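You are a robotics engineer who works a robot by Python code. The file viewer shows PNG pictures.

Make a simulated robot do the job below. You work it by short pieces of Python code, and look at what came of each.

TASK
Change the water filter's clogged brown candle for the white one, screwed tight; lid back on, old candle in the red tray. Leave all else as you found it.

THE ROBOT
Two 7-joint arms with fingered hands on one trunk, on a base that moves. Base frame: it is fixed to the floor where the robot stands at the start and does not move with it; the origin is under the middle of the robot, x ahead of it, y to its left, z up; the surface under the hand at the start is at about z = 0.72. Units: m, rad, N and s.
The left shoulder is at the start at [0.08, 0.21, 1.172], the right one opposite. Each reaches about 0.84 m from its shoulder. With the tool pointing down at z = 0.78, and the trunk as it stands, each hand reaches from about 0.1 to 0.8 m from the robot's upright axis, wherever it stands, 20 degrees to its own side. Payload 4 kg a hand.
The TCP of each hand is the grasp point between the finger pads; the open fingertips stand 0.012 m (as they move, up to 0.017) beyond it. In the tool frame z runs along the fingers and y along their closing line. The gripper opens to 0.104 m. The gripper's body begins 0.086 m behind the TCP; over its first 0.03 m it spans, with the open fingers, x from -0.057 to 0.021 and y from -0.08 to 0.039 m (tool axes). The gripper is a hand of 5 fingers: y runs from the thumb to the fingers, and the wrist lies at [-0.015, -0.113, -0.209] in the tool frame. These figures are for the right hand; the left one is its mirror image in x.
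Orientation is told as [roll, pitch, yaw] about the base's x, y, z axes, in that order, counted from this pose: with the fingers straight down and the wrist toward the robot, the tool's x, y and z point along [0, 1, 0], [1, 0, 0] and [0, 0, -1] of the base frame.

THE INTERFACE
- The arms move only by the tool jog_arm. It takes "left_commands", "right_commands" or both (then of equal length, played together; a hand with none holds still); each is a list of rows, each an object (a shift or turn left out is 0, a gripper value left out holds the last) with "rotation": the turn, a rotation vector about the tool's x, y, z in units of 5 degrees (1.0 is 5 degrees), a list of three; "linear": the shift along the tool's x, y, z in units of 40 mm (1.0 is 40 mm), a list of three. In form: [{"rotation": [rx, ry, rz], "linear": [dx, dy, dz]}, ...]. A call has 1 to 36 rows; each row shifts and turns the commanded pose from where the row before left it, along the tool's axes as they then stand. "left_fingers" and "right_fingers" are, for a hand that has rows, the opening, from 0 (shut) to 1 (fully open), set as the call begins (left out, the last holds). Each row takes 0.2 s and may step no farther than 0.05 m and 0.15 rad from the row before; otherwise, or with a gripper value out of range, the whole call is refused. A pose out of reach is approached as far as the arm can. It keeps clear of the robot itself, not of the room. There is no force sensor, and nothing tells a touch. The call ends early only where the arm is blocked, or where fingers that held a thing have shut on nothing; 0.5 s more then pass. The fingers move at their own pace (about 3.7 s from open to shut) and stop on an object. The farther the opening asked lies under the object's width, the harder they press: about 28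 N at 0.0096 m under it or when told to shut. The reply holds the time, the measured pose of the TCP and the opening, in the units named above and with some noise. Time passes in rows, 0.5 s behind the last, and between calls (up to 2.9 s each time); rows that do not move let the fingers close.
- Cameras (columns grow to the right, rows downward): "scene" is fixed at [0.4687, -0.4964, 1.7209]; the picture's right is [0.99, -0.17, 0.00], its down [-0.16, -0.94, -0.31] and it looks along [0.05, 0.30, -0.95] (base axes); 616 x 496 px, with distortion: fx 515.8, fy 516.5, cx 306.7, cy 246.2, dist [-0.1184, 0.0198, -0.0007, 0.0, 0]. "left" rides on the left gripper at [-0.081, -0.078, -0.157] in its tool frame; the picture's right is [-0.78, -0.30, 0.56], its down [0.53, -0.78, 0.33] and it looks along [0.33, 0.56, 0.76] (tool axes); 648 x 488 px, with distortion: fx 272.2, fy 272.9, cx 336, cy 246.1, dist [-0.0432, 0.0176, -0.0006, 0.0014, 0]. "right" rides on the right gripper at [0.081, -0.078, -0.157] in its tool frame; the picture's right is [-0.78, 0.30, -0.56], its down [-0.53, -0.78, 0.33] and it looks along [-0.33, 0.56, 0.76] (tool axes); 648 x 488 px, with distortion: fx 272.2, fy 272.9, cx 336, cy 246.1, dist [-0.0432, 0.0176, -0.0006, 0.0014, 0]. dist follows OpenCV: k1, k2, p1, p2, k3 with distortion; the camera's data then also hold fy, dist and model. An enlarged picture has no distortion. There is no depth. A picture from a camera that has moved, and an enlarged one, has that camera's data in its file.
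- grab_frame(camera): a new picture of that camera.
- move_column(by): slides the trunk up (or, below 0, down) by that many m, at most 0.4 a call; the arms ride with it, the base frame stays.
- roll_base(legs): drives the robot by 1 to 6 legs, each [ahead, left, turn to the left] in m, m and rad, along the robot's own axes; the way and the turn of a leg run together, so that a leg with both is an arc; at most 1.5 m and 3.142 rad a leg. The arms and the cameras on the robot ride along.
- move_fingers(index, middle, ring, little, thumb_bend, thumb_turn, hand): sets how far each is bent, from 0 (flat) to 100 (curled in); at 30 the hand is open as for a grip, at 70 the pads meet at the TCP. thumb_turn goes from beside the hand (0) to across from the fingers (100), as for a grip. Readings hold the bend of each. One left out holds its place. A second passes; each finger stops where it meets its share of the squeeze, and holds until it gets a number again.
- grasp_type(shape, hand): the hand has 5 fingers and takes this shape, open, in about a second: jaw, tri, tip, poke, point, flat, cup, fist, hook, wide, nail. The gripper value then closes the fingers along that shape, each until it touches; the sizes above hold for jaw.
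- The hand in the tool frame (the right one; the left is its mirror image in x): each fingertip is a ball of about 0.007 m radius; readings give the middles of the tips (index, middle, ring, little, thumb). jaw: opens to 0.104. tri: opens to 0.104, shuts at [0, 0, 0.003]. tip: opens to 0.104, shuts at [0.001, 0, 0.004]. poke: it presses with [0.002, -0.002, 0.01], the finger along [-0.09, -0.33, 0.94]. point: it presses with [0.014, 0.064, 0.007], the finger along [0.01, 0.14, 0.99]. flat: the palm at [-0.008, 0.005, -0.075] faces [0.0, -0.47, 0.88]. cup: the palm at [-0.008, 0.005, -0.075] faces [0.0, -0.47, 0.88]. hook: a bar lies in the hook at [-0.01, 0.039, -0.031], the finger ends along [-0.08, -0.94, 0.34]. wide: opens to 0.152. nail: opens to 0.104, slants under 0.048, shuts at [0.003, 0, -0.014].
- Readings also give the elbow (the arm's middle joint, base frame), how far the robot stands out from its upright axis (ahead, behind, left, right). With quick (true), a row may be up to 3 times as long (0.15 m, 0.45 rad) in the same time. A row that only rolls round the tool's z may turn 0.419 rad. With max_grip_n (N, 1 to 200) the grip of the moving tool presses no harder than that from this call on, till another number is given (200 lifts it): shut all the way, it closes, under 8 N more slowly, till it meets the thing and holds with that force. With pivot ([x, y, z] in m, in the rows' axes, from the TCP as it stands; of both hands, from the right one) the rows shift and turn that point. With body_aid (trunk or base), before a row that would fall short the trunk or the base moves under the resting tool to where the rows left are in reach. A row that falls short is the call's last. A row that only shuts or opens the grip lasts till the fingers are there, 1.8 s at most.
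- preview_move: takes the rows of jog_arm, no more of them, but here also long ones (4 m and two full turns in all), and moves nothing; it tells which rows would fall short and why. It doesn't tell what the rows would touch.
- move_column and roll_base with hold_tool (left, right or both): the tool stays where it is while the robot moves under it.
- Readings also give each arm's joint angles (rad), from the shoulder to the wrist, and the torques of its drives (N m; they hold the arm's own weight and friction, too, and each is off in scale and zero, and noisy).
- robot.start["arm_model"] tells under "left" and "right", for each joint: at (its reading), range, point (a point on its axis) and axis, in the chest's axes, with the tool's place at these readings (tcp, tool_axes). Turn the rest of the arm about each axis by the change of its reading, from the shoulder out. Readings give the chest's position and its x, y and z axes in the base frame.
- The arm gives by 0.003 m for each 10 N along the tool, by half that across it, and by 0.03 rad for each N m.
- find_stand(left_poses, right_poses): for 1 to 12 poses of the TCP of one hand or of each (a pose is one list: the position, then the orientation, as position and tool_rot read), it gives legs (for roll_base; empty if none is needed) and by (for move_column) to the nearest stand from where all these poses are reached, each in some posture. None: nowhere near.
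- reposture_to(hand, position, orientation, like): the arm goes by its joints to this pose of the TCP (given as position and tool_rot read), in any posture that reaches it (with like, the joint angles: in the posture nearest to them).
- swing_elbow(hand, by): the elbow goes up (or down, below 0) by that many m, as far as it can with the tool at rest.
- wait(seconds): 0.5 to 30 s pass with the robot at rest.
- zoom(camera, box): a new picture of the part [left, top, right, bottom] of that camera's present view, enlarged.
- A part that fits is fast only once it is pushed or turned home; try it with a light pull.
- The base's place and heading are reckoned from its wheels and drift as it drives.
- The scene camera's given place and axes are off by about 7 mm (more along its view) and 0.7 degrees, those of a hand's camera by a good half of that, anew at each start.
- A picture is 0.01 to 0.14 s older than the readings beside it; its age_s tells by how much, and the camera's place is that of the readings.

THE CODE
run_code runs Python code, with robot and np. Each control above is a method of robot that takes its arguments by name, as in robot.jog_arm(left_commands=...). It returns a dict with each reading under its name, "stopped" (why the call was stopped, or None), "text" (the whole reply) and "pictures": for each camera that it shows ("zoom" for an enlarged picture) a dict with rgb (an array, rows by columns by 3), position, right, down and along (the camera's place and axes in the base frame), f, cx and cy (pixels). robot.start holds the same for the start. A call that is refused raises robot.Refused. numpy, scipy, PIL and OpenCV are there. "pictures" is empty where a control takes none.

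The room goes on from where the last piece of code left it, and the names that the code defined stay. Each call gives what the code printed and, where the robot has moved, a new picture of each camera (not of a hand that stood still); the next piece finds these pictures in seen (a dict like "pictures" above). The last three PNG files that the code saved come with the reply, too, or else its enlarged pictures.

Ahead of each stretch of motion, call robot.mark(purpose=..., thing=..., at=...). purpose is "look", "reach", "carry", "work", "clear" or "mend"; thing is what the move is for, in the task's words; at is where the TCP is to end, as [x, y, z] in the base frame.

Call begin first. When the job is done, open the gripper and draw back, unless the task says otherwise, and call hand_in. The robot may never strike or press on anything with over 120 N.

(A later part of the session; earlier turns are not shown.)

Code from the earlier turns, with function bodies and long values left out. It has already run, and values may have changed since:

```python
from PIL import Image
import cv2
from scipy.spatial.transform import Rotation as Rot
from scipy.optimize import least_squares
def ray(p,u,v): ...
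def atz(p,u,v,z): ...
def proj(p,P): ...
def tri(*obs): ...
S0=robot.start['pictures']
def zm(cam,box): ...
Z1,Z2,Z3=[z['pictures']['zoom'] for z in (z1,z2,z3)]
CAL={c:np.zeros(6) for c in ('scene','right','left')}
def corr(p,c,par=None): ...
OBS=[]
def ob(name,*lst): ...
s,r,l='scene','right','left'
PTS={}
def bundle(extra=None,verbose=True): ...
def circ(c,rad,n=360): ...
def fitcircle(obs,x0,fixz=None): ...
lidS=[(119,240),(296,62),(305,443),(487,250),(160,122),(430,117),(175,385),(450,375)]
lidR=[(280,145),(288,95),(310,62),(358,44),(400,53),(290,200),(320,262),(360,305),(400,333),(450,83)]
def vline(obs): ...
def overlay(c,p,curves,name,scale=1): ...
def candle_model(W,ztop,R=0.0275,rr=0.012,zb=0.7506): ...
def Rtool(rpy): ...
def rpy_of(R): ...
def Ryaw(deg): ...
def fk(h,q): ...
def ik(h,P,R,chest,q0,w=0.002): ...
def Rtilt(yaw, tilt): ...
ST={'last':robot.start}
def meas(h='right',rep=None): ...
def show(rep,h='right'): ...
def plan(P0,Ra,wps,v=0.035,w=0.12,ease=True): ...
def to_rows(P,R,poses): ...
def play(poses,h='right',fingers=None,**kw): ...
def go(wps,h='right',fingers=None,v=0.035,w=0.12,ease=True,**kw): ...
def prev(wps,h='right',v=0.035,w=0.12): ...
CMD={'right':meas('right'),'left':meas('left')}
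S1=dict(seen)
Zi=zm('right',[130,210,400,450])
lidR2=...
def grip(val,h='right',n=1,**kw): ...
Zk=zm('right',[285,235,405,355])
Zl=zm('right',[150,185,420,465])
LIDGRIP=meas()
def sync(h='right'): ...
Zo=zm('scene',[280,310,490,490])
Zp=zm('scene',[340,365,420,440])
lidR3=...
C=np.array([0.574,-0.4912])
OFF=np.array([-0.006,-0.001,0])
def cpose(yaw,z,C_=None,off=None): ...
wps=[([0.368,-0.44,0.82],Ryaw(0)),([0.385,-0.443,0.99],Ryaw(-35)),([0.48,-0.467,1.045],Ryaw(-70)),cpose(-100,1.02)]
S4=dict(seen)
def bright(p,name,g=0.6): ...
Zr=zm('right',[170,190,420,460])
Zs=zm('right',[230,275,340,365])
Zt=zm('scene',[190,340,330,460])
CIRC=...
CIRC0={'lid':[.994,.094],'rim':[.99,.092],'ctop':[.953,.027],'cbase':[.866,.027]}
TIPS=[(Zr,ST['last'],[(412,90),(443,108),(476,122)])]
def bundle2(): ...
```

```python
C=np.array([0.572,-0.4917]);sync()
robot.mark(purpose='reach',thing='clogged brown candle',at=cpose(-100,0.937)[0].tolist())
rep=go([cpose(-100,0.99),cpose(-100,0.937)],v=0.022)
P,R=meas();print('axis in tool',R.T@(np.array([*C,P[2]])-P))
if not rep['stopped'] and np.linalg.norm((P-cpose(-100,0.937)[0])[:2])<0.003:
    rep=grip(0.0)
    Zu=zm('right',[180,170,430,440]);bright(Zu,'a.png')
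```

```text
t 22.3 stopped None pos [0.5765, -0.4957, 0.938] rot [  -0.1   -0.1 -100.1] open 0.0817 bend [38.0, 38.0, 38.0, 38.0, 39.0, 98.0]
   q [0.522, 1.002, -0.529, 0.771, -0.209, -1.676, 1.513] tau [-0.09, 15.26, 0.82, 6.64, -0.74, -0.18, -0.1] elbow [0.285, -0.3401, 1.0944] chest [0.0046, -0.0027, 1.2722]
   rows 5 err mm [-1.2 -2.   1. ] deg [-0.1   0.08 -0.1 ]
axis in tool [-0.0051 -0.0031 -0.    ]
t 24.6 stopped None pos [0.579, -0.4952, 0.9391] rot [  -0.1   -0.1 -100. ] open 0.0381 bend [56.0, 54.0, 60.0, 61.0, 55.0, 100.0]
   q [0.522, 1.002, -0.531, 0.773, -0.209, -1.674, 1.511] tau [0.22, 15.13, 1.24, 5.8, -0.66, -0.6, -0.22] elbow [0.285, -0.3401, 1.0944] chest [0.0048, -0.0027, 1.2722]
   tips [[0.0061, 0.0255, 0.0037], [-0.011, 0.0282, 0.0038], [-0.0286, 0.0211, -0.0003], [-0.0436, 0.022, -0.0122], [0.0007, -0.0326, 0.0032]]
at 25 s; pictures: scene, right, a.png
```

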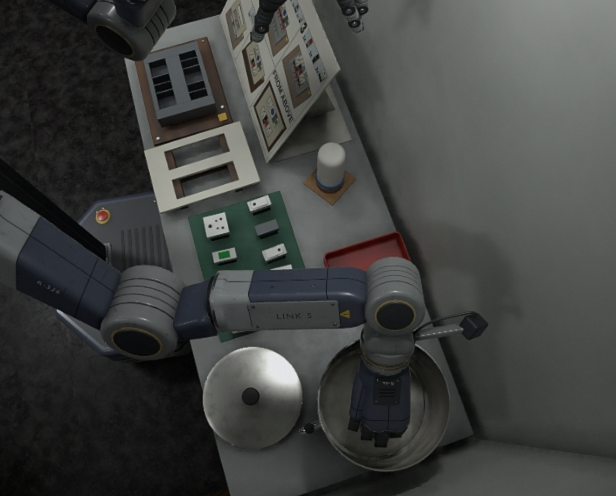

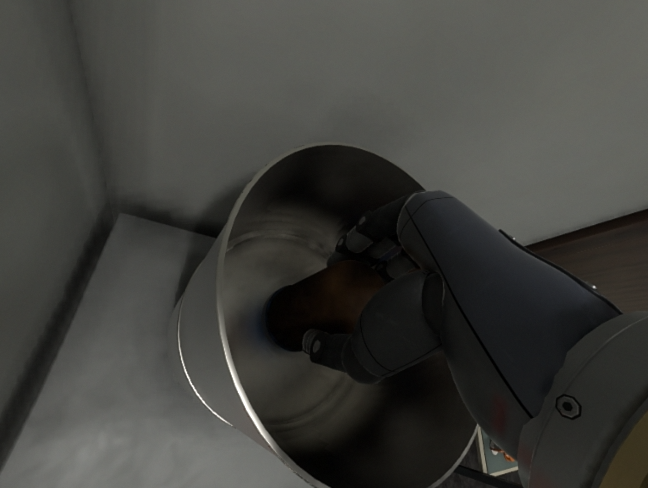

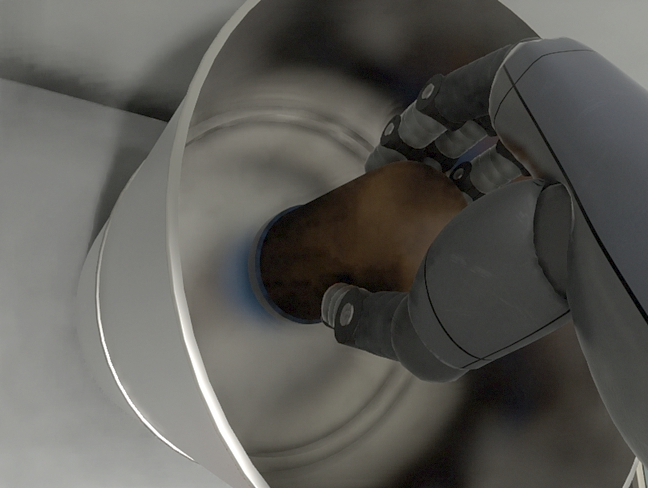

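```python
TAPBOX=[290,405,335,445]
T0=zm('scene',TAPBOX)
OFF=np.array([-0.0065,-0.0027,0])
def turn(deg,dz=0,step=9,off=None,**kw):
    off=OFF if off is None else off
    P,R=CMD['right'];A=P+R@off
    n=int(np.ceil(abs(deg)/step))+1;wt=np.ones(n);wt[0]=wt[-1]=.5;ss=np.cumsum(wt)/wt.sum()
    poses=[]
    for t in ss:
        R2=Rot.from_rotvec([0,0,np.radians(deg*t)]).as_matrix()@R
        poses.append((A+[0,0,dz*t]-R2@off,R2))
    return play(poses,**kw)
def tapcheck(name='b.png'):
    T=zm('scene',TAPBOX);out=[]
    a=cv2.cvtColor(T0['rgb'],cv2.COLOR_RGB2GRAY);b=cv2.cvtColor(T['rgb'],cv2.COLOR_RGB2GRAY)
    Image.fromarray((255*(np.dstack([a,b,b])/255.)**.6).astype(np.uint8)).save(name)
sync()
robot.mark(purpose='work',thing='clogged brown candle',at=cpose(20,0.94)[0].tolist())
rep=turn(22,step=6)
Zv=zm('right',[180,170,430,440]);bright(Zv,'a.png');tapcheck()
```

```text
t 26.0 stopped None pos [0.5774, -0.4931, 0.9389] rot [ -0.2   0.2 -78.4] open 0.035 bend [56.0, 55.0, 61.0, 61.0, 55.0, 99.0]
   q [0.654, 0.887, -0.613, 1.023, -0.131, -1.548, 1.178] tau [-1.26, 15.66, 1.92, 6.63, -0.73, 0.32, -0.22] elbow [0.2493, -0.355, 1.0721] chest [0.0045, -0.0023, 1.2718]
   rows 5 err mm [-2.6 -0.4 -0.2] deg [ 0.25  0.23 -0.34]
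at 26 s; pictures: scene, right, a.png, b.png
```

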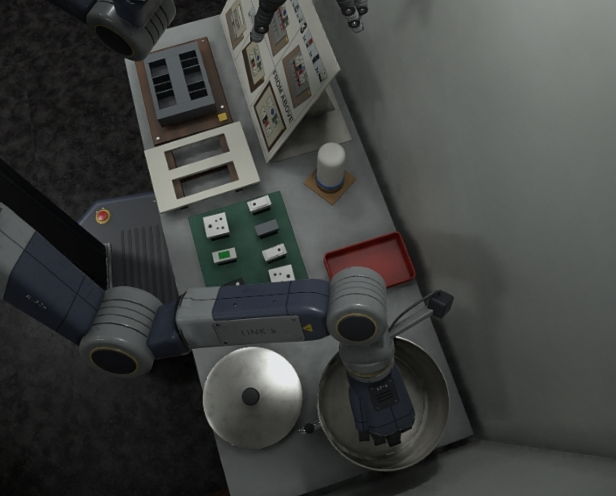

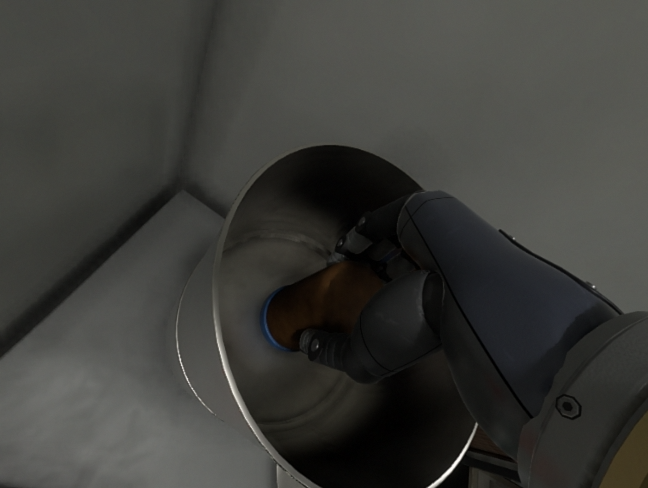

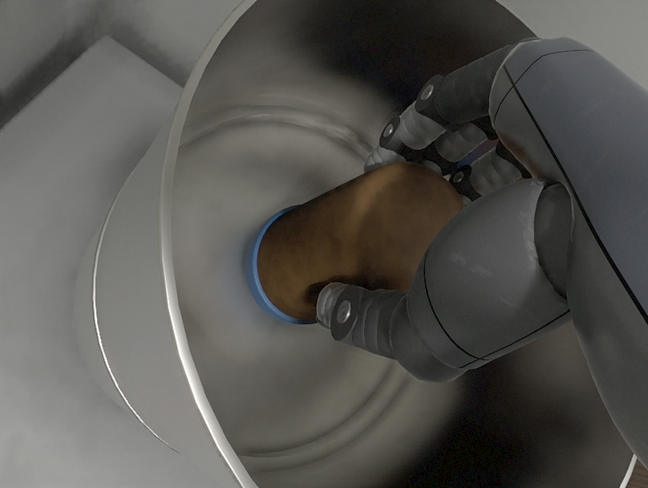

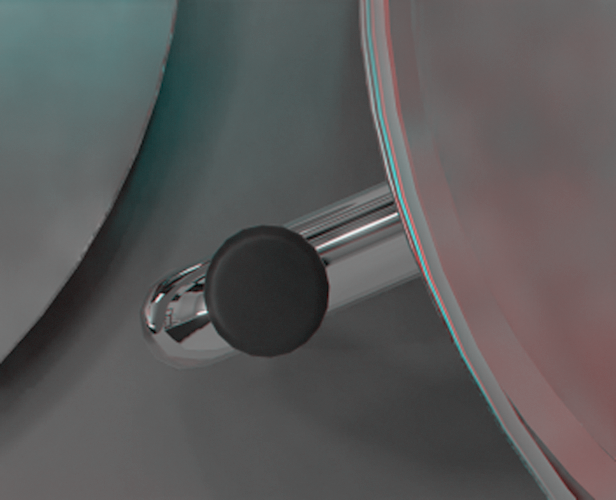

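```python
def avgzoom(cam,box,n=4):
    L=[zm(cam,box) for _ in range(n)];p=dict(L[0]);p['rgb']=np.mean([x['rgb'].astype(float) for x in L],0);return p
def enh(rgb,s1=1.5,s2=14,gain=900):
    g=np.log(np.asarray(rgb,float).mean(2)+4)
    d=cv2.GaussianBlur(g,(0,0),s1)-cv2.medianBlur(np.clip(g*45,0,255).astype(np.uint8),2*s2+1)/45.
    return np.clip(128+gain*d,0,255).astype(np.uint8)
Zo2=avgzoom('scene',[280,310,490,490])
Image.fromarray(np.hstack([enh(Zo['rgb']),enh(Zo2['rgb'])])).save('a.png')
Image.fromarray(np.hstack([enh(Zu['rgb']),enh(Zv['rgb'])])).save('b.png')
Image.fromarray((255*(np.hstack([Zo['rgb'],Zo2['rgb']])/255)**.7).astype(np.uint8)).save('c.png')
```

```text
at 26 s; pictures: a.png, b.png, c.png
```

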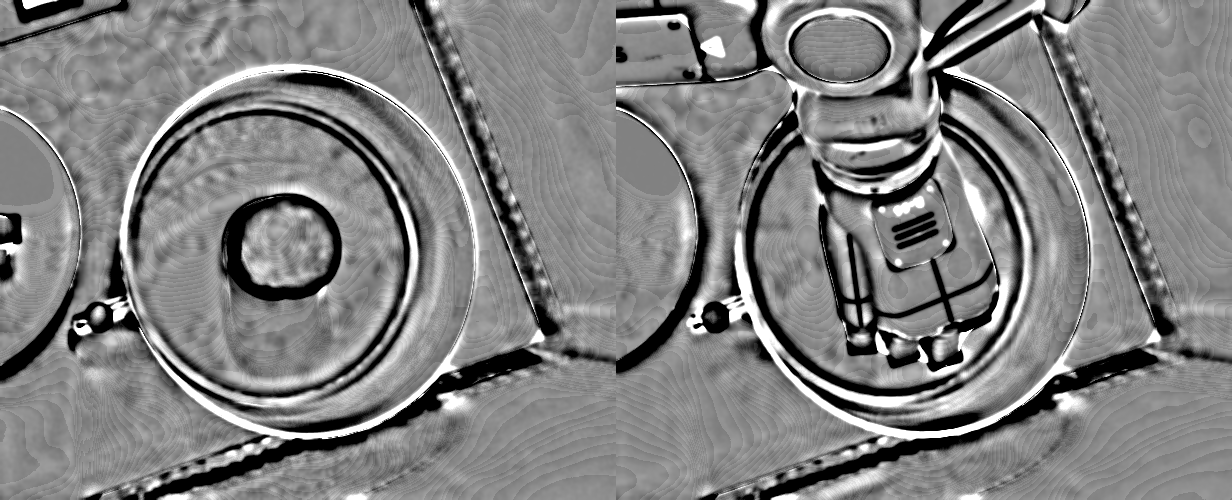

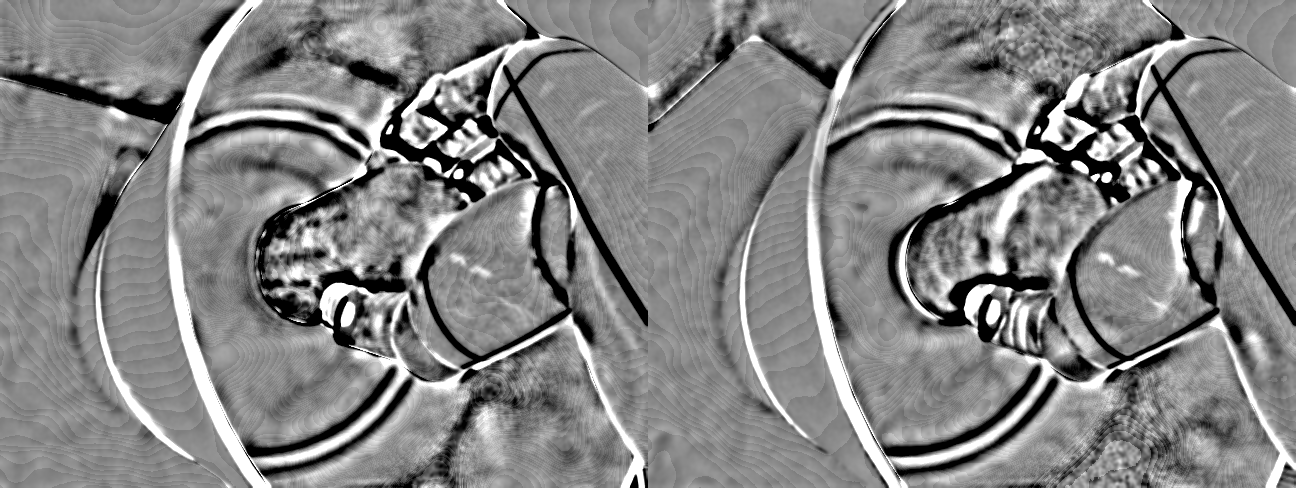

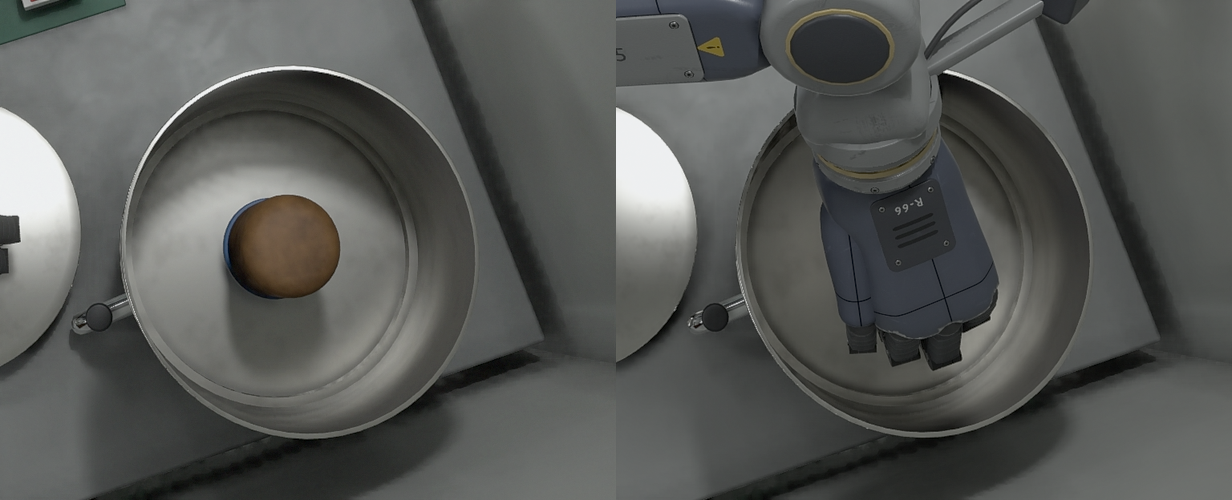

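```python
def ortho(p,c,z=0.853,Cc=None,half=0.095,n=400):
    Cc=C if Cc is None else Cc
    g=np.linspace(-half,half,n);X,Y=np.meshgrid(g,-g)
    P=np.stack([X+Cc[0],Y+Cc[1],np.full_like(X,z)],-1).reshape(-1,3)
    uv=proj(corr(p,c),P).reshape(n,n,2).astype(np.float32)
    return cv2.remap(np.asarray(p['rgb'],np.float32),uv[...,0],uv[...,1],cv2.INTER_LINEAR)
def enh2(rgb,s1=2,s2=8,gain=3000):
    g=np.log(np.asarray(rgb,float).mean(2)+4)
    return np.clip(128+gain*(cv2.GaussianBlur(g,(0,0),s1)-cv2.GaussianBlur(g,(0,0),s2)),0,255).astype(np.uint8)
ims=[enh2(ortho(p,c)) for p,c in ((Zo,s),(Zo2,s),(Zr,r),(Zu,r),(Zv,r))]
Image.fromarray(np.vstack([np.hstack(ims[:2]+[ims[0]*0]),np.hstack(ims[2:])])).save('a.png')
Zw=zm('left',[560,110,648,260]);bright(Zw,'b.png')
```

```text
at 26 s; pictures: a.png, b.png
```

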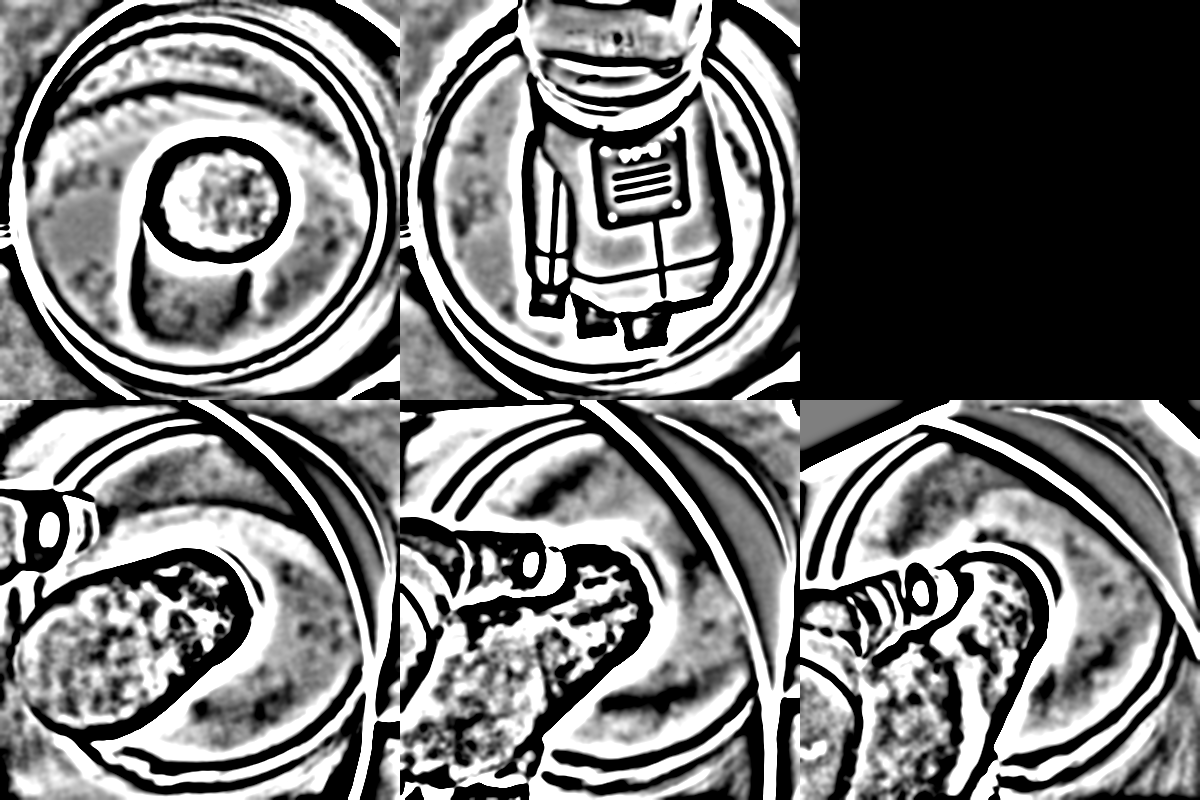

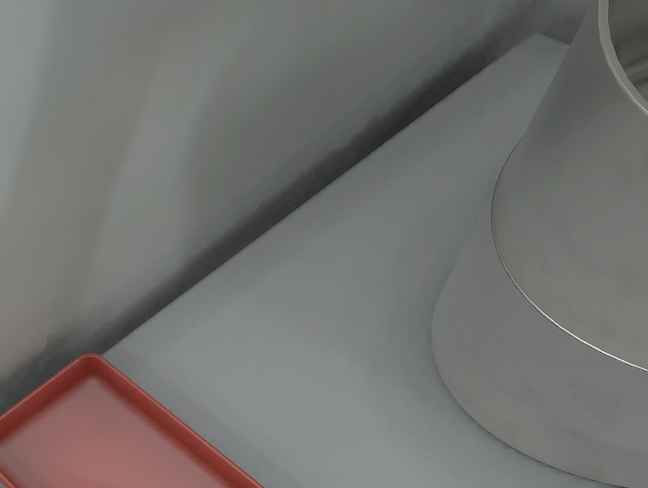

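```python
Zx=zm('scene',[20,160,230,400]);bright(Zx,'a.png',0.55)
bright(S0['right'],'b.png',0.5)
bright(S4['right'],'c.png',0.5)
q=corr(S0['scene'],s)
for z in (0.15,0.25,0.32): print(z,[atz(q,*p,z)[:2].round(3) for p in [(56,312),(85,345),(110,353),(185,345),(75,200),(150,195),(108,245),(112,298)]])
print('corner',vline([(s,S0['scene'],600,457),(s,S0['scene'],520,445),(r,S0['right'],640,42),(r,S0['right'],480,143),(r,S4['right'],82,20),(r,S4['right'],105,180)]))
print('easel top',tri((corr(S1['scene'],s),340,70),(corr(S1['left'],l),349,314)))
print('estop',tri((corr(S1['scene'],s),102,215),(corr(S1['left'],l),349,314))[1])
```

```text
0.15 [array([-0.276, -0.067]), array([-0.186, -0.186]), array([-0.108, -0.222]), array([ 0.126, -0.233]), array([-0.204,  0.309]), array([0.055, 0.281]), array([-0.095,  0.129]), array([-0.091, -0.05 ])]
0.25 [array([-0.229, -0.094]), array([-0.144, -0.205]), array([-0.071, -0.239]), array([ 0.148, -0.25 ]), array([-0.161,  0.258]), array([0.082, 0.232]), array([-0.059,  0.089]), array([-0.055, -0.078])]
0.32 [array([-0.195, -0.113]), array([-0.115, -0.219]), array([-0.045, -0.251]), array([ 0.163, -0.261]), array([-0.13 ,  0.223]), array([0.101, 0.198]), array([-0.034,  0.062]), array([-0.03 , -0.098])]
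corner [ 0.7813 -0.5973]
easel top (array([0.612 , 0.0473, 0.9855]), [0.0003335319659144561, 0.00033353196591444416])
estop [0.08232974754915927, 0.08232974754915909]
at 26 s; pictures: a.png, b.png, c.png
```

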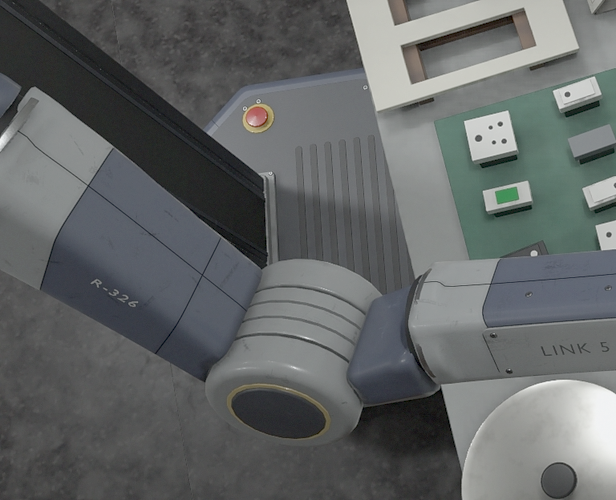

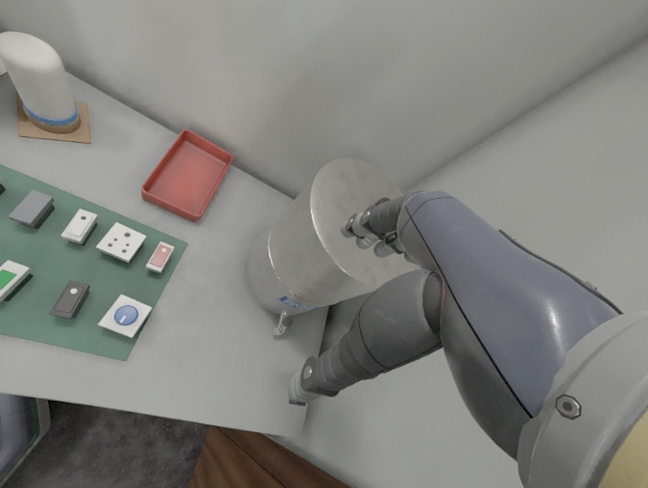

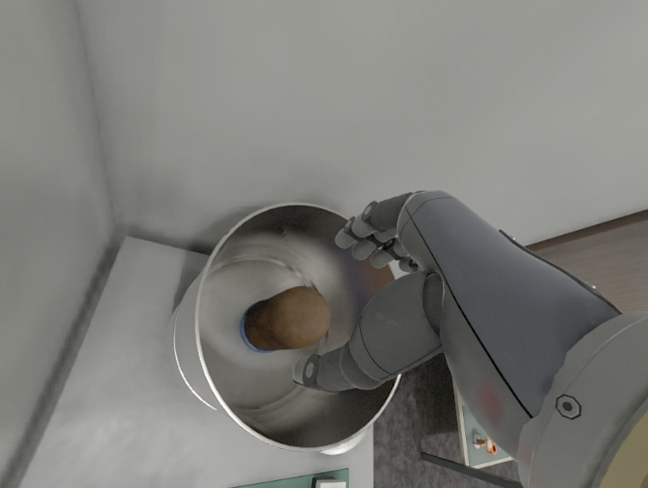

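```python
print('other table',[atz(corr(S4['right'],r),*p,0.72) for p in [(465,466),(455,390),(510,460)]])
def ikb(h,P,R,base,cz,q0):
    Rb=Rot.from_rotvec([0,0,base[2]]).as_matrix();t=np.array([base[0],base[1],0])
    q,e,pts=ik(h,Rb.T@(np.array(P)-t),Rb.T@R,np.array([.003,-.003,cz]),q0)
    return q,e,pts@Rb.T+t
def Rlean(yaw,tau): # wrist lower and farther out
    return Ryaw(yaw)@Rot.from_rotvec([-np.radians(tau),0,0]).as_matrix()
def lpose(theta=78,phi=90,tau=30,z=0.962,rad=0.090):
    return np.array([C[0]+rad*np.cos(np.radians(theta)),C[1]+rad*np.sin(np.radians(theta)),z]),Rlean(phi-180,tau)
print(lpose())
def follow(h,P0,Ra,wps,base,cz,q):
    worst=0
    for P,R in plan(P0,Ra,wps,v=0.06,w=0.25,ease=False):
        q,e,pts=ikb(h,P,R,base,cz,q);worst=max(worst,e)
    return q,worst,pts
for base in [(0.06,-0.05,np.radians(-22)),(0.04,-0.06,np.radians(-28))]:
    print('base',base)
    q,e,pts=follow('left',*meas('left'),[lpose()],base,1.272,np.array(ST['last']['left_joint angles']))
    print('left',q.round(2),round(e,4),pts[3].round(2),pts[5].round(2))
    q=np.array(ST['last']['right_joint angles']);cur=meas()
    for nm,pose in [('c-55',cpose(-55,.938)),('c35',cpose(35,.938)),('c-100',cpose(-100,.938)),('up',cpose(-20,1.11)),('over',([.58,-.3,1.1],Ryaw(-50))),('tray',([.6,-.243,.785],Rtilt(-82,65))),('back',([.58,-.18,.92],Ryaw(-20))),('white',([.589,-.034,.82],Ryaw(10))),('over',([.58,-.3,1.1],Ryaw(0))),('lidup',([.37,-.44,1.05],Ryaw(0))),('lid',([.37,-.44,.76],Ryaw(0)))]:
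        q,e,pts=follow('right',*cur,[pose],base,1.272,q);cur=pose
        print(nm,q.round(2),round(e,4),pts[3].round(2),pts[5].round(2))
```

```text
other table [array([-0.0046, -0.3439,  0.72  ]), array([ 0.0192, -0.4939,  0.72  ]), array([-0.1989, -0.3607,  0.72  ])]
(array([ 0.5907, -0.4037,  0.962 ]), array([[ 1.   ,  0.   ,  0.   ],
       [ 0.   , -0.866, -0.5  ],
       [ 0.   ,  0.5  , -0.866]]))
base (0.06, -0.05, np.float64(-0.3839724354387525))
left [-0.68  1.01  1.13  0.8   0.3  -1.21 -1.53] 0.0 [ 0.32 -0.11  1.11] [ 0.61 -0.2   1.09]
c-55 [ 0.3   0.84 -0.76  1.15  0.03 -1.42  0.96] 0.0 [ 0.21 -0.42  1.06] [ 0.5  -0.41  1.15]
c35 [ 0.49  1.   -0.73  0.83  1.14 -1.31 -1.  ] 0.0 [ 0.2  -0.47  1.1 ] [ 0.49 -0.56  1.15]
c-100 [ 0.    1.05 -0.58  0.68 -0.15 -1.71  1.64] 0.0 [ 0.28 -0.38  1.11] [ 0.58 -0.38  1.15]
up [ 0.41  1.12 -0.63  1.31  0.52 -1.59  0.27] 0.0 [ 0.23 -0.47  1.13] [ 0.46 -0.46  1.32]
over [ 0.09  1.34 -1.12  1.34  0.54 -1.89  1.38] 0.0 [ 0.3  -0.42  1.2 ] [ 0.5  -0.22  1.31]
tray [-0.98  0.32  0.44  0.88 -1.55 -0.72  3.  ] 0.0216 [ 0.11 -0.23  0.98] [ 0.39 -0.16  0.88]
back [-0.84  0.61  0.28  1.3  -0.48 -1.33  0.52] 0.0 [ 0.19 -0.2   1.02] [ 0.47 -0.16  1.13]
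white [-0.92  0.68  0.18  0.84 -0.29 -0.89  0.3 ] 0.0 [ 0.2  -0.18  1.03] [ 0.48 -0.07  1.03]
over [-0.53  0.95  0.37  1.49 -0.19 -1.74 -0.27] 0.0 [ 0.29 -0.23  1.08] [ 0.47 -0.32  1.31]
lidup [-0.63  1.01  1.27  2.08 -0.45 -2.01 -1.31] 0.0001 [ 0.3  -0.2   1.11] [ 0.26 -0.46  1.26]
lid [-0.88  0.69  2.02  1.53  0.03 -1.22 -1.64] 0.0 [ 0.22 -0.17  1.05] [ 0.26 -0.46  0.97]
base (0.04, -0.06, np.float64(-0.4886921905584123))
left [-0.59  1.03  1.27  0.89  0.22 -1.3  -1.59] 0.0 [ 0.31 -0.15  1.11] [ 0.61 -0.2   1.09]
c-55 [ 0.06  0.96 -0.73  0.92  0.05 -1.34  0.99] 0.0 [ 0.21 -0.42  1.09] [ 0.5  -0.41  1.15]
c35 [ 0.21  1.11 -0.62  0.57  1.11 -1.25 -1.08] 0.0 [ 0.2  -0.46  1.12] [ 0.49 -0.56  1.15]
c-100 [-0.26  1.27 -0.58  0.21 -0.09 -1.51  1.7 ] 0.0001 [ 0.28 -0.36  1.17] [ 0.58 -0.38  1.15]
up [ 0.19  1.2  -0.61  1.11  0.49 -1.5   0.27] 0.0 [ 0.22 -0.47  1.15] [ 0.46 -0.46  1.32]
over [-0.19  1.28 -0.9   1.11  0.3  -1.83  1.22] 0.0 [ 0.28 -0.38  1.18] [ 0.5  -0.22  1.31]
tray [-0.95  0.46  0.32  0.71 -1.56 -0.71  3.  ] 0.0292 [ 0.11 -0.23  1.  ] [ 0.39 -0.17  0.89]
back [-0.86  0.75  0.19  1.07 -0.47 -1.26  0.57] 0.0 [ 0.19 -0.21  1.04] [ 0.47 -0.16  1.13]
white [-0.95  0.87  0.12  0.52 -0.29 -0.76  0.33] 0.0 [ 0.2  -0.18  1.06] [ 0.48 -0.07  1.03]
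over [-0.58  1.03  0.26  1.28 -0.15 -1.64 -0.18] 0.0 [ 0.26 -0.26  1.1 ] [ 0.47 -0.32  1.31]
lidup [-0.27  0.59  0.47  1.97  0.15 -1.99 -0.59] 0.0 [ 0.16 -0.31  1.01] [ 0.26 -0.46  1.26]
lid [-0.31  0.06  0.46  1.44  0.41 -1.   -0.78] 0.0 [ 0.01 -0.28  0.97] [ 0.26 -0.46  0.97]
at 26 s; pictures: none, as the robot has not moved
```

```python
def play2(pr,pl,rf=None,lf=None,preview=False,**kw):
    n=max(len(pr),len(pl));pr=pr+[pr[-1]]*(n-len(pr));pl=pl+[pl[-1]]*(n-len(pl))
    a={'right_commands':to_rows(*CMD['right'],pr),'left_commands':to_rows(*CMD['left'],pl)}
    if preview: t=robot.preview_move(**a)['text'];print(t);return t
    if rf is not None:a['right_fingers']=rf
    if lf is not None:a['left_fingers']=lf
    rep=robot.jog_arm(**a,**kw);show(rep,'right');show(rep,'left');sync('right');sync('left');return rep
def yaw_now(h='right'): return np.degrees(rpy_of(CMD[h][1])[2])
def arc_to(yaw,z,step=12):
    """turn about the candle's axis to yaw, blending out the present offset"""
    P,R=CMD['right'];y0=yaw_now();d=P-cpose(y0,z)[0];dR=Rot.from_matrix(R@Ryaw(y0).T).as_rotvec()
    n=int(np.ceil(abs(yaw-y0)/step))+1;wt=np.ones(n);wt[0]=wt[-1]=.5;ss=np.cumsum(wt)/wt.sum();out=[]
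    for i,t in enumerate(ss):
        p,Rr=cpose(y0+(yaw-y0)*t,z);out.append((p+d*(1-t),Rot.from_rotvec(dR*(1-t)).as_matrix()@Rr))
    return out
robot.mark(purpose='clear',thing='clogged brown candle',at=cpose(-10,0.94)[0].tolist())
rep=grip(0.8)
sync();sync('left')
Rb=Rot.from_rotvec([0,0,np.radians(-22)]).as_matrix();tb=np.array([0.058,-0.051,0])
ride=(Rb.T@(np.array([0.57,-0.29,1.09])-tb),Rb.T@lpose()[1]);print(ride[0])
pl=plan(*CMD['left'],[ride]);pr=arc_to(-10,0.942,step=8)
t=play2(pr,pl,preview=True)
if 'every row is in reach' in t:
    robot.mark(purpose='reach',thing="rim of the water filter's upper vessel, to hold it",at=lpose()[0].tolist())
    rep=play2(pr,pl,lf=0.5)
```

```text
t 27.6 stopped None pos [0.5778, -0.4929, 0.9396] rot [ -0.1   0.2 -78.3] open 0.0834 bend [38.0, 38.0, 38.0, 38.0, 38.0, 98.0]
   q [0.656, 0.888, -0.613, 1.025, -0.131, -1.548, 1.176] tau [-0.64, 14.26, 1.9, 6.13, -0.6, 0.07, -0.17] elbow [0.2493, -0.355, 1.0721] chest [0.0044, -0.0021, 1.2718]
   tips [[0.0058, 0.0479, 0.0039], [-0.0106, 0.048, 0.0041], [-0.0281, 0.0492, 0.0001], [-0.043, 0.0493, -0.0145], [0.0001, -0.0503, 0.0027]]
[ 0.5642 -0.0298  1.09  ]
every row is in reach
left fingertips at the last pose, as now bent (base frame): [[0.577, -0.078, 1.117], [0.593, -0.073, 1.117], [0.609, -0.066, 1.121], [0.618, -0.049, 1.135], [0.545, 0.018, 1.059]]
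right fingertips at the last pose, as now bent (base frame): [[0.625, -0.487, 0.938], [0.623, -0.504, 0.938], [0.62, -0.521, 0.942], [0.618, -0.535, 0.957], [0.528, -0.476, 0.939]]
t 31.0 stopped None pos [0.5764, -0.484, 0.9425] rot [-0.3  0.2 -9.7] open 0.0833 bend [38.0, 38.0, 38.0, 39.0, 38.0, 98.0]
   q [0.965, 0.824, -0.656, 1.166, 0.59, -1.203, -0.183] tau [-0.67, 13.45, 2.93, 6.41, 0.28, 0.56, -0.14] elbow [0.1884, -0.3894, 1.0592] chest [0.0038, -0.0017, 1.2727]
t 31.0 stopped None pos [0.564, -0.0296, 1.0891] rot [  0.2 -30.1 -68.4] open 0.0511 bend [50.0, 50.0, 50.0, 50.0, 51.0, 100.0]
   q [-0.272, 0.73, 0.257, 1.438, 0.848, -1.513, -0.918] tau [0.51, 11.45, -1.45, 4.27, 0.77, 1.06, 0.22] elbow [0.2566, 0.1539, 1.0393] chest [0.0038, -0.0017, 1.2727]
at 31 s; pictures: scene, right, left
```

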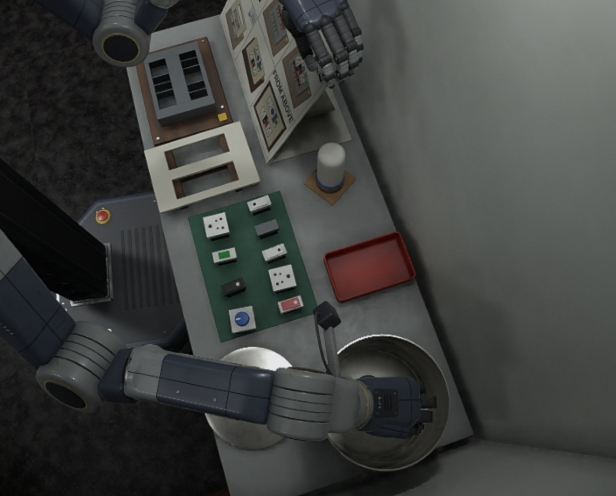

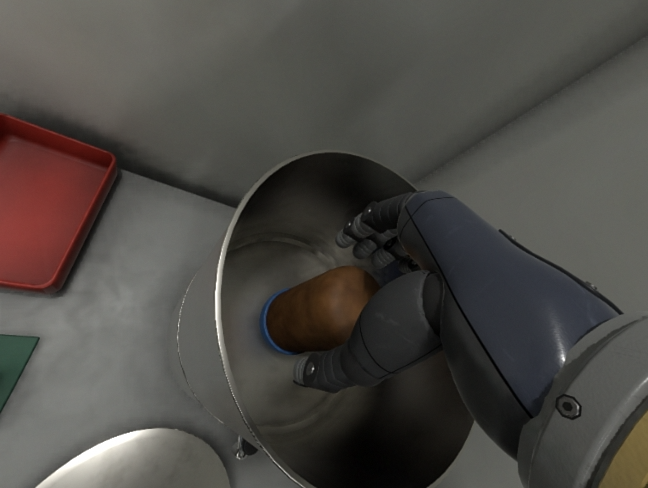

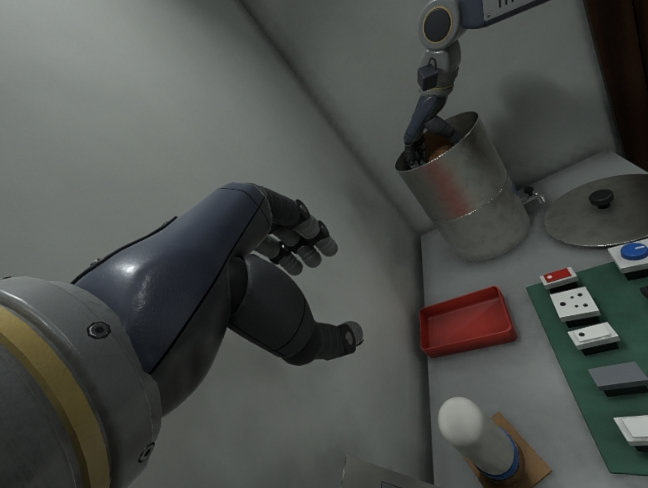

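```python
S5=dict(seen)
La=zm('left',[370,0,560,200]);bright(La,'a.png')
Lb=zm('left',[500,130,648,300]);bright(Lb,'b.png')
Ra5=zm('right',[180,140,480,488]);bright(Ra5,'c.png')
print([atz(corr(S0['right'],r),*p,0.02) for p in [(190,485),(207,427)]])
```

```text
[array([ 0.0523, -0.6945,  0.02  ]), array([ 0.2139, -0.6604,  0.02  ])]
at 31 s; pictures: a.png, b.png, c.png
```

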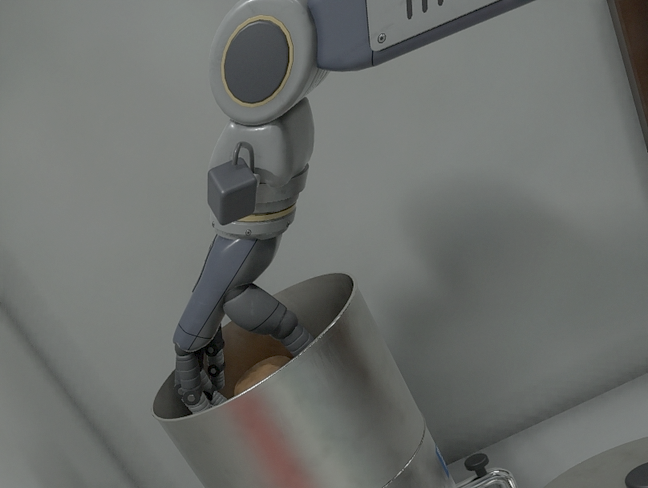

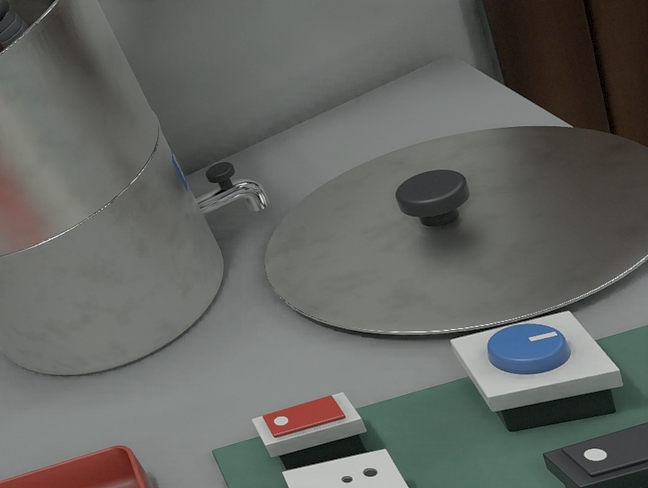

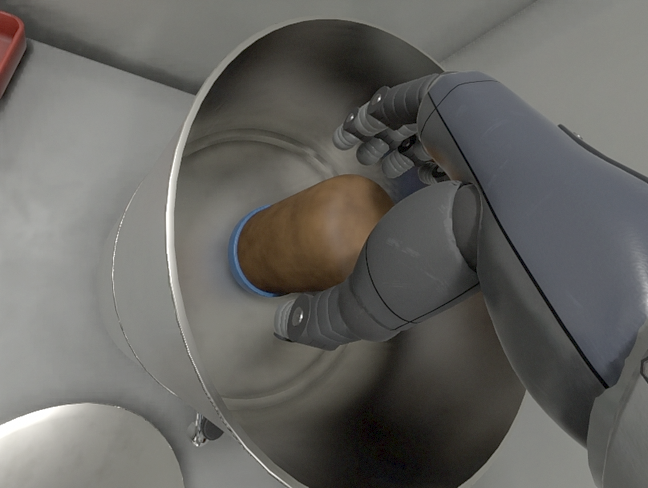

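```python
ob('m1',(l,Lb,213,449));ob('red',(l,Lb,281,421));ob('sock',(l,Lb,370,472));ob('bsw',(l,Lb,595,455));ob('tap',(l,Lb,220,169))
ob('knob2',(s,Zt,273.5,230),(l,Lb,432,188))
ax=bundle2();print(PTS['knob2'])
robot.mark(purpose='reach',thing="rim of the water filter's upper vessel, to hold it",at=lpose()[0].tolist())
rep=robot.roll_base(legs=[[0.066,-0.039,float(np.radians(-22))]],hold_tool='right');show(rep);show(rep,'left');print(rep['robot x, y, heading'],rep['stands out'])
sync();sync('left')
```

```text
scene [ 0.0027 -0.0095 -0.0018 -0.0002 -0.0061  0.0065]
right [-0.0007 -0.0012 -0.0042 -0.001   0.0008  0.0029]
left [-0.0065  0.0039  0.0023  0.0014  0.004  -0.0036]
c1 [ 0.5296 -0.0288  0.7235]
c2 [ 0.5815 -0.0891  0.7235]
c3 [ 0.6421 -0.0368  0.7236]
m1 [ 0.5167 -0.304   0.7229]
tc [ 0.7595 -0.5811  0.7219]
knob [ 0.5705 -0.491   1.0236]
tap [ 0.4616 -0.5141  0.7829]
cost 95.85419389703159 44.54169475784178 axis [ 0.5711 -0.491 ] {'lid': array([0.992 , 0.0935]), 'rim': array([0.9897, 0.0916]), 'ctop': array([0.9571, 0.0261]), 'cbase': array([0.8709, 0.0273])}
[[ 0.0002  0.0001 -0.      0.0002 -0.0002  0.0004]
 [ 0.0005  0.0003  0.0002 -0.0001  0.     -0.0008]
 [ 0.0001  0.0002 -0.0007 -0.0004 -0.0001 -0.0003]
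 [-0.0001 -0.0008 -0.      0.0013 -0.0001 -0.    ]
 [-0.001   0.0007 -0.0003  0.0003  0.0005  0.0008]]
[ 0.3662 -0.4438  0.7602]
t 34.7 stopped None pos [0.5778, -0.4827, 0.9432] rot [-0.2 -0.1 -9.7] open 0.0833 bend [38.0, 38.0, 38.0, 39.0, 38.0, 98.0]
   q [0.511, 0.833, -0.792, 1.222, 0.548, -1.182, 0.037] tau [-0.78, 13.54, 3.59, 6.0, 0.14, 0.69, -0.17] elbow [0.1745, -0.4522, 1.0576] chest [0.0617, -0.0521, 1.2721]
t 34.7 stopped None pos [0.5712, -0.287, 1.0898] rot [  0.2 -30.2 -90.4] open 0.0511 bend [50.0, 50.0, 50.0, 50.0, 51.0, 100.0]
   q [-0.272, 0.728, 0.257, 1.44, 0.848, -1.513, -0.918] tau [0.27, 11.48, -1.4, 3.8, 0.75, 1.23, 0.08] elbow [0.3566, -0.0003, 1.0359] chest [0.0617, -0.0521, 1.2721]
[0.0578, -0.0494, -0.387] [0.719, 0.27, 0.289, 0.396]
at 35 s; pictures: scene, left
```

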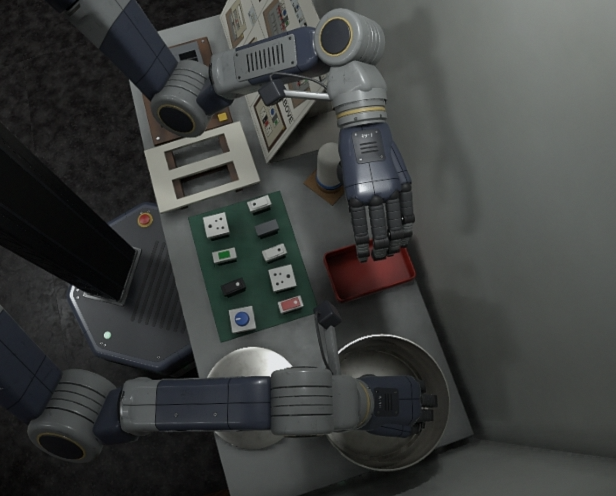

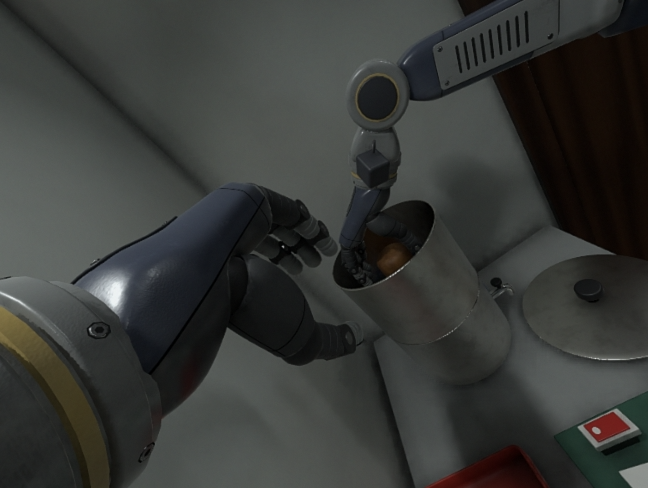

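```python
errs=[(float(np.linalg.norm(proj(corr(p,c),PTS[n])[0]-[u,v])),i,n,c) for i,(n,c,p,u,v) in enumerate(OBS)]
errs.sort(reverse=True);print(errs[:4])
S6=dict(seen)
Ra6=zm('right',[180,140,480,488]);bright(Ra6,'a.png')
Lc=zm('left',[320,180,530,390]);bright(Lc,'b.png')
LP=lpose()
lw=[(LP[0]+[-0.002,0.052,0.065],LP[1]),(LP[0]+[0,0.012,0.025],LP[1]),LP]
prev(lw,'left',v=0.02)
```

```text
[(51.99025551952834, 51, 'sock', 'left'), (11.070875106576182, 39, 'knob', 'right'), (3.1527004153954055, 23, 'sock', 'left'), (2.8633350690928374, 44, 'knob', 'right')]
10 rows
every row is in reach
left fingertips at the last pose, as now bent (base frame): [[0.585, -0.435, 0.975], [0.602, -0.435, 0.975], [0.618, -0.434, 0.979], [0.634, -0.429, 0.991], [0.591, -0.376, 0.942]]
at 35 s; pictures: scene, a.png, b.png
```

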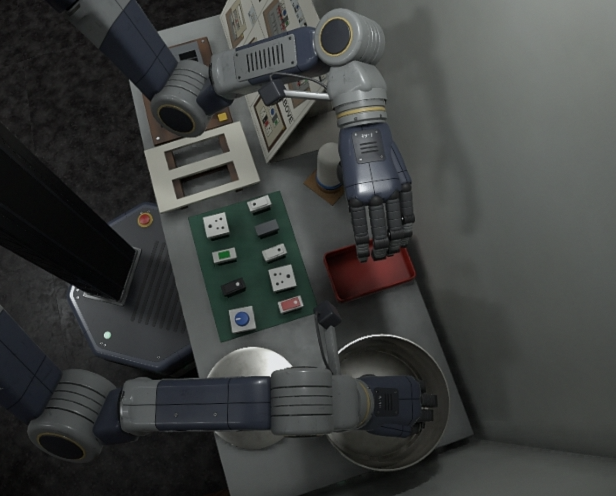

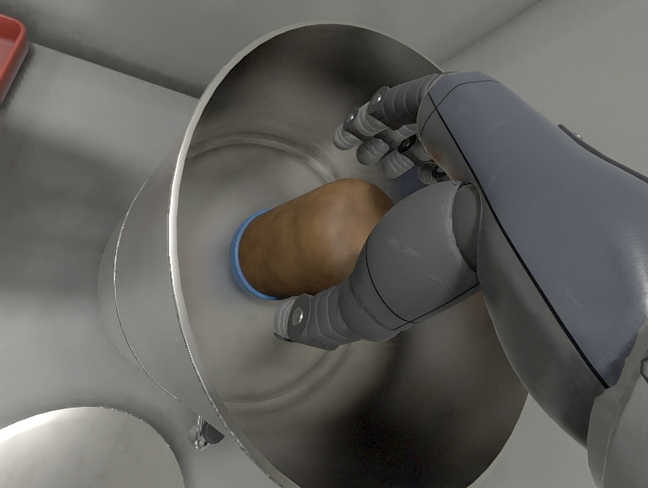

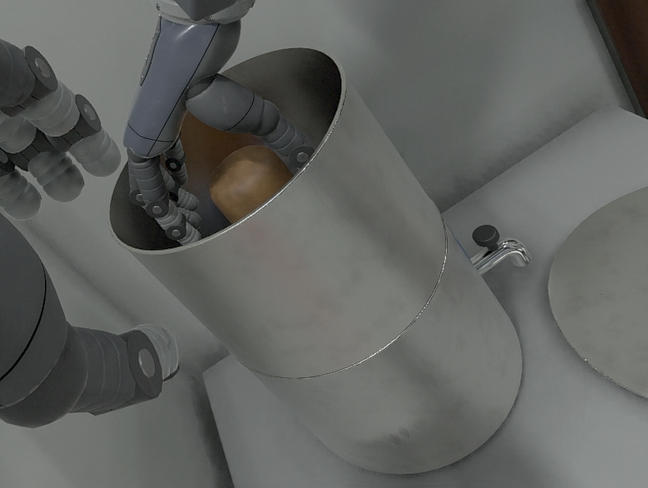

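```python
del OBS[51]
import io,contextlib
with contextlib.redirect_stdout(io.StringIO()): ax=bundle2()
print(ax,CAL)
rim5=[(167,240),(178,145),(215,75),(265,31),(325,18),(400,35),(176,325),(210,405)]
rim6=[(169,243),(180,148),(217,79),(267,35),(330,22),(400,38),(178,328),(212,408)]
print(fitcircle([(r,Ra5,rim5)],[.57,-.49,.989,.091],.989),fitcircle([(r,Ra6,rim6)],[.57,-.49,.989,.091],.989))
rimL=[(110,215),(122,243),(155,254),(230,230),(300,178),(338,120),(347,80),(305,47),(260,53)]
print(fitcircle([(l,Lc,rimL)],[.57,-.49,.989,.091],.989),fitcircle([(l,Lc,rimL),(r,Ra6,rim6)],[.57,-.49,.989,.091]))
def intool(p,c,u,v,xt,h='right'):
    P,R=meas(h);o,d=ray(corr(p,c),u,v);o=R.T@(o-P);d=R.T@d;return o+d*(xt-o[0])/d[0]
for nm,u,v,xt in [('pip',157,209,.018),('dip',177,235,.015),('mcp',145,150,.02),('mcpback',124,142,.01),('back',160,20,.01),('thumbbase',205,97,.015),('thumbmid',262,112,.01),('thumbjoint',303,158,.01)]:
    print(nm,intool(Lc,l,u,v,xt))
for nm,u,v,xt in [('camlow',370,188,.081),('camtop',374,152,.081),('camL',356,168,.081),('camR',390,168,.081),('flangeR',397,178,-.015),('flangeL',351,175,-.015),('wristR',409,95,-.015)]:
    print(nm,intool(S6['left'],l,u,v,xt))
```

```text
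[ 0.5713 -0.4911] {'scene': array([ 0.0027, -0.0091, -0.0008, -0.0001, -0.006 ,  0.0067]), 'right': array([-0.0012, -0.0008, -0.0036, -0.0011,  0.0006,  0.0033]), 'left': array([-0.0077,  0.003 ,  0.0043,  0.0022,  0.0024, -0.0033])}
(array([ 0.5687, -0.4931,  0.989 ,  0.093 ]), np.float64(0.000712551216388399)) (array([ 0.5695, -0.4957,  0.989 ,  0.0938]), np.float64(0.0008249377272587788))
(array([ 0.5709, -0.495 ,  0.989 ,  0.0917]), np.float64(0.0014010716197381395)) (array([ 0.5699, -0.4924,  0.9903,  0.091 ]), np.float64(0.0016668462997119077))
pip [ 0.018   0.0455 -0.0404]
dip [ 0.015   0.0503 -0.012 ]
mcp [ 0.02    0.0209 -0.0843]
mcpback [ 0.01    0.0336 -0.0915]
back [ 0.01   -0.0354 -0.1442]
thumbbase [ 0.015  -0.0292 -0.0923]
thumbmid [ 0.01   -0.0487 -0.0624]
thumbjoint [ 0.01   -0.0512 -0.0201]
camlow [ 0.081  -0.072  -0.1577]
camtop [ 0.081  -0.0949 -0.1837]
camL [ 0.081  -0.0732 -0.1815]
camR [ 0.081  -0.0981 -0.163 ]
flangeR [-0.015  -0.0792 -0.1154]
flangeL [-0.015  -0.0335 -0.154 ]
wristR [-0.015  -0.141  -0.1885]
at 35 s; pictures: none, as the robot has not moved
```

```python
C=np.array([0.570,-0.4928])
def intool2(p,c,u,v,xt,pose):
    P,R=pose;o,d=ray(corr(p,c),u,v);o=R.T@(o-P);d=R.T@d;return o+d*(xt-o[0])/d[0]
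print('dip64',intool2(Zk,r,290,68,.014,LIDGRIP),'tip',intool2(Zk,r,268,160,.0057,LIDGRIP))
print('dip',intool2(Zl,r,415,115,.014,LIDGRIP),'pip',intool2(Zl,r,453,75,.016,LIDGRIP))
def handcaps(h,pose,yt,tt):
    caps=[]
    for x0,x1,dz in ((.012,.006,0),(-.008,-.011,0),(-.028,-.028,-.003),(-.048,-.043,-.012)):
        pip=[(x0+x1)/2,0.030+0.4*(yt-.007),-.038+dz/2]
        caps+= [([x0,.024,-.083],pip,.010),(pip,[x1,yt,.004+dz],.0085)]
        caps+= [([x0,.024,-.085],[-.018+(x0+.018)*.6,-.045,-.128],.013)]
    caps+=[([.005,-.03,-.095],[.003,-.04-.25*(tt-.008),-.06],.016),([.003,-.04-.25*(tt-.008),-.06],[0,-tt,.003],.010)]
    caps+=[([-.015,-.07,-.152],[-.015,-.1,-.19],.034),([-.04,-.113,-.209],[.01,-.113,-.209],.04)]
    caps+=[([.085,-.085,-.168],[.085,-.085,-.168],.02),([.085,-.09,-.175],[.01,-.08,-.165],.008)]
    P,R=pose;m=np.array([1 if h=='right' else -1,1,1]);pts=[];rad=[];ids=[]
    for i,(a,b,rr) in enumerate(caps):
        for t in np.linspace(0,1,10): pts.append(P+R@(m*(np.array(a)*(1-t)+np.array(b)*t)));rad.append(rr);ids.append(i)
    return np.array(pts),np.array(rad),ids
def gap(A,B):
    D=np.linalg.norm(A[0][:,None]-B[0][None],axis=2)-A[1][:,None]-B[1][None];i,j=np.unravel_index(D.argmin(),D.shape);return round(D.min()*1000),A[2][i],B[2][j]
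for th,ph,tau,z in ((78,88,25,.968),(72,84,25,.968),(78,88,30,.968)):
    L=handcaps('left',lpose(th,ph,tau,z),.008,.008)
    print(th,ph,tau,[(y,gap(handcaps('right',cpose(y,.94),.044,.044),L)) for y in (-90,-80,-70,-60,-50,-30,0,20,30,40)])
```

```text
dip64 [ 0.014   0.0266 -0.0051] tip [0.0057 0.0163 0.0081]
dip [ 0.014   0.0268 -0.0048] pip [ 0.016   0.0352 -0.0293]
78 88 25 [(-90, (6, 14, 2)), (-80, (7, 12, 1)), (-70, (11, 12, 1)), (-60, (16, 12, 0)), (-50, (17, 16, 2)), (-30, (29, 16, 2)), (0, (36, 2, 3)), (20, (28, 2, 3)), (30, (23, 0, 4)), (40, (17, 0, 4))]
72 84 25 [(-90, (6, 12, 1)), (-80, (9, 12, 1)), (-70, (14, 12, 0)), (-60, (17, 16, 5)), (-50, (17, 16, 2)), (-30, (36, 16, 2)), (0, (33, 2, 3)), (20, (26, 0, 4)), (30, (20, 0, 4)), (40, (16, 0, 4))]
78 88 30 [(-90, (10, 12, 1)), (-80, (10, 12, 1)), (-70, (13, 12, 1)), (-60, (19, 12, 1)), (-50, (22, 16, 2)), (-30, (31, 16, 2)), (0, (40, 2, 3)), (20, (31, 0, 4)), (30, (24, 0, 4)), (40, (18, 0, 4))]
at 35 s; pictures: none, as the robot has not moved
```

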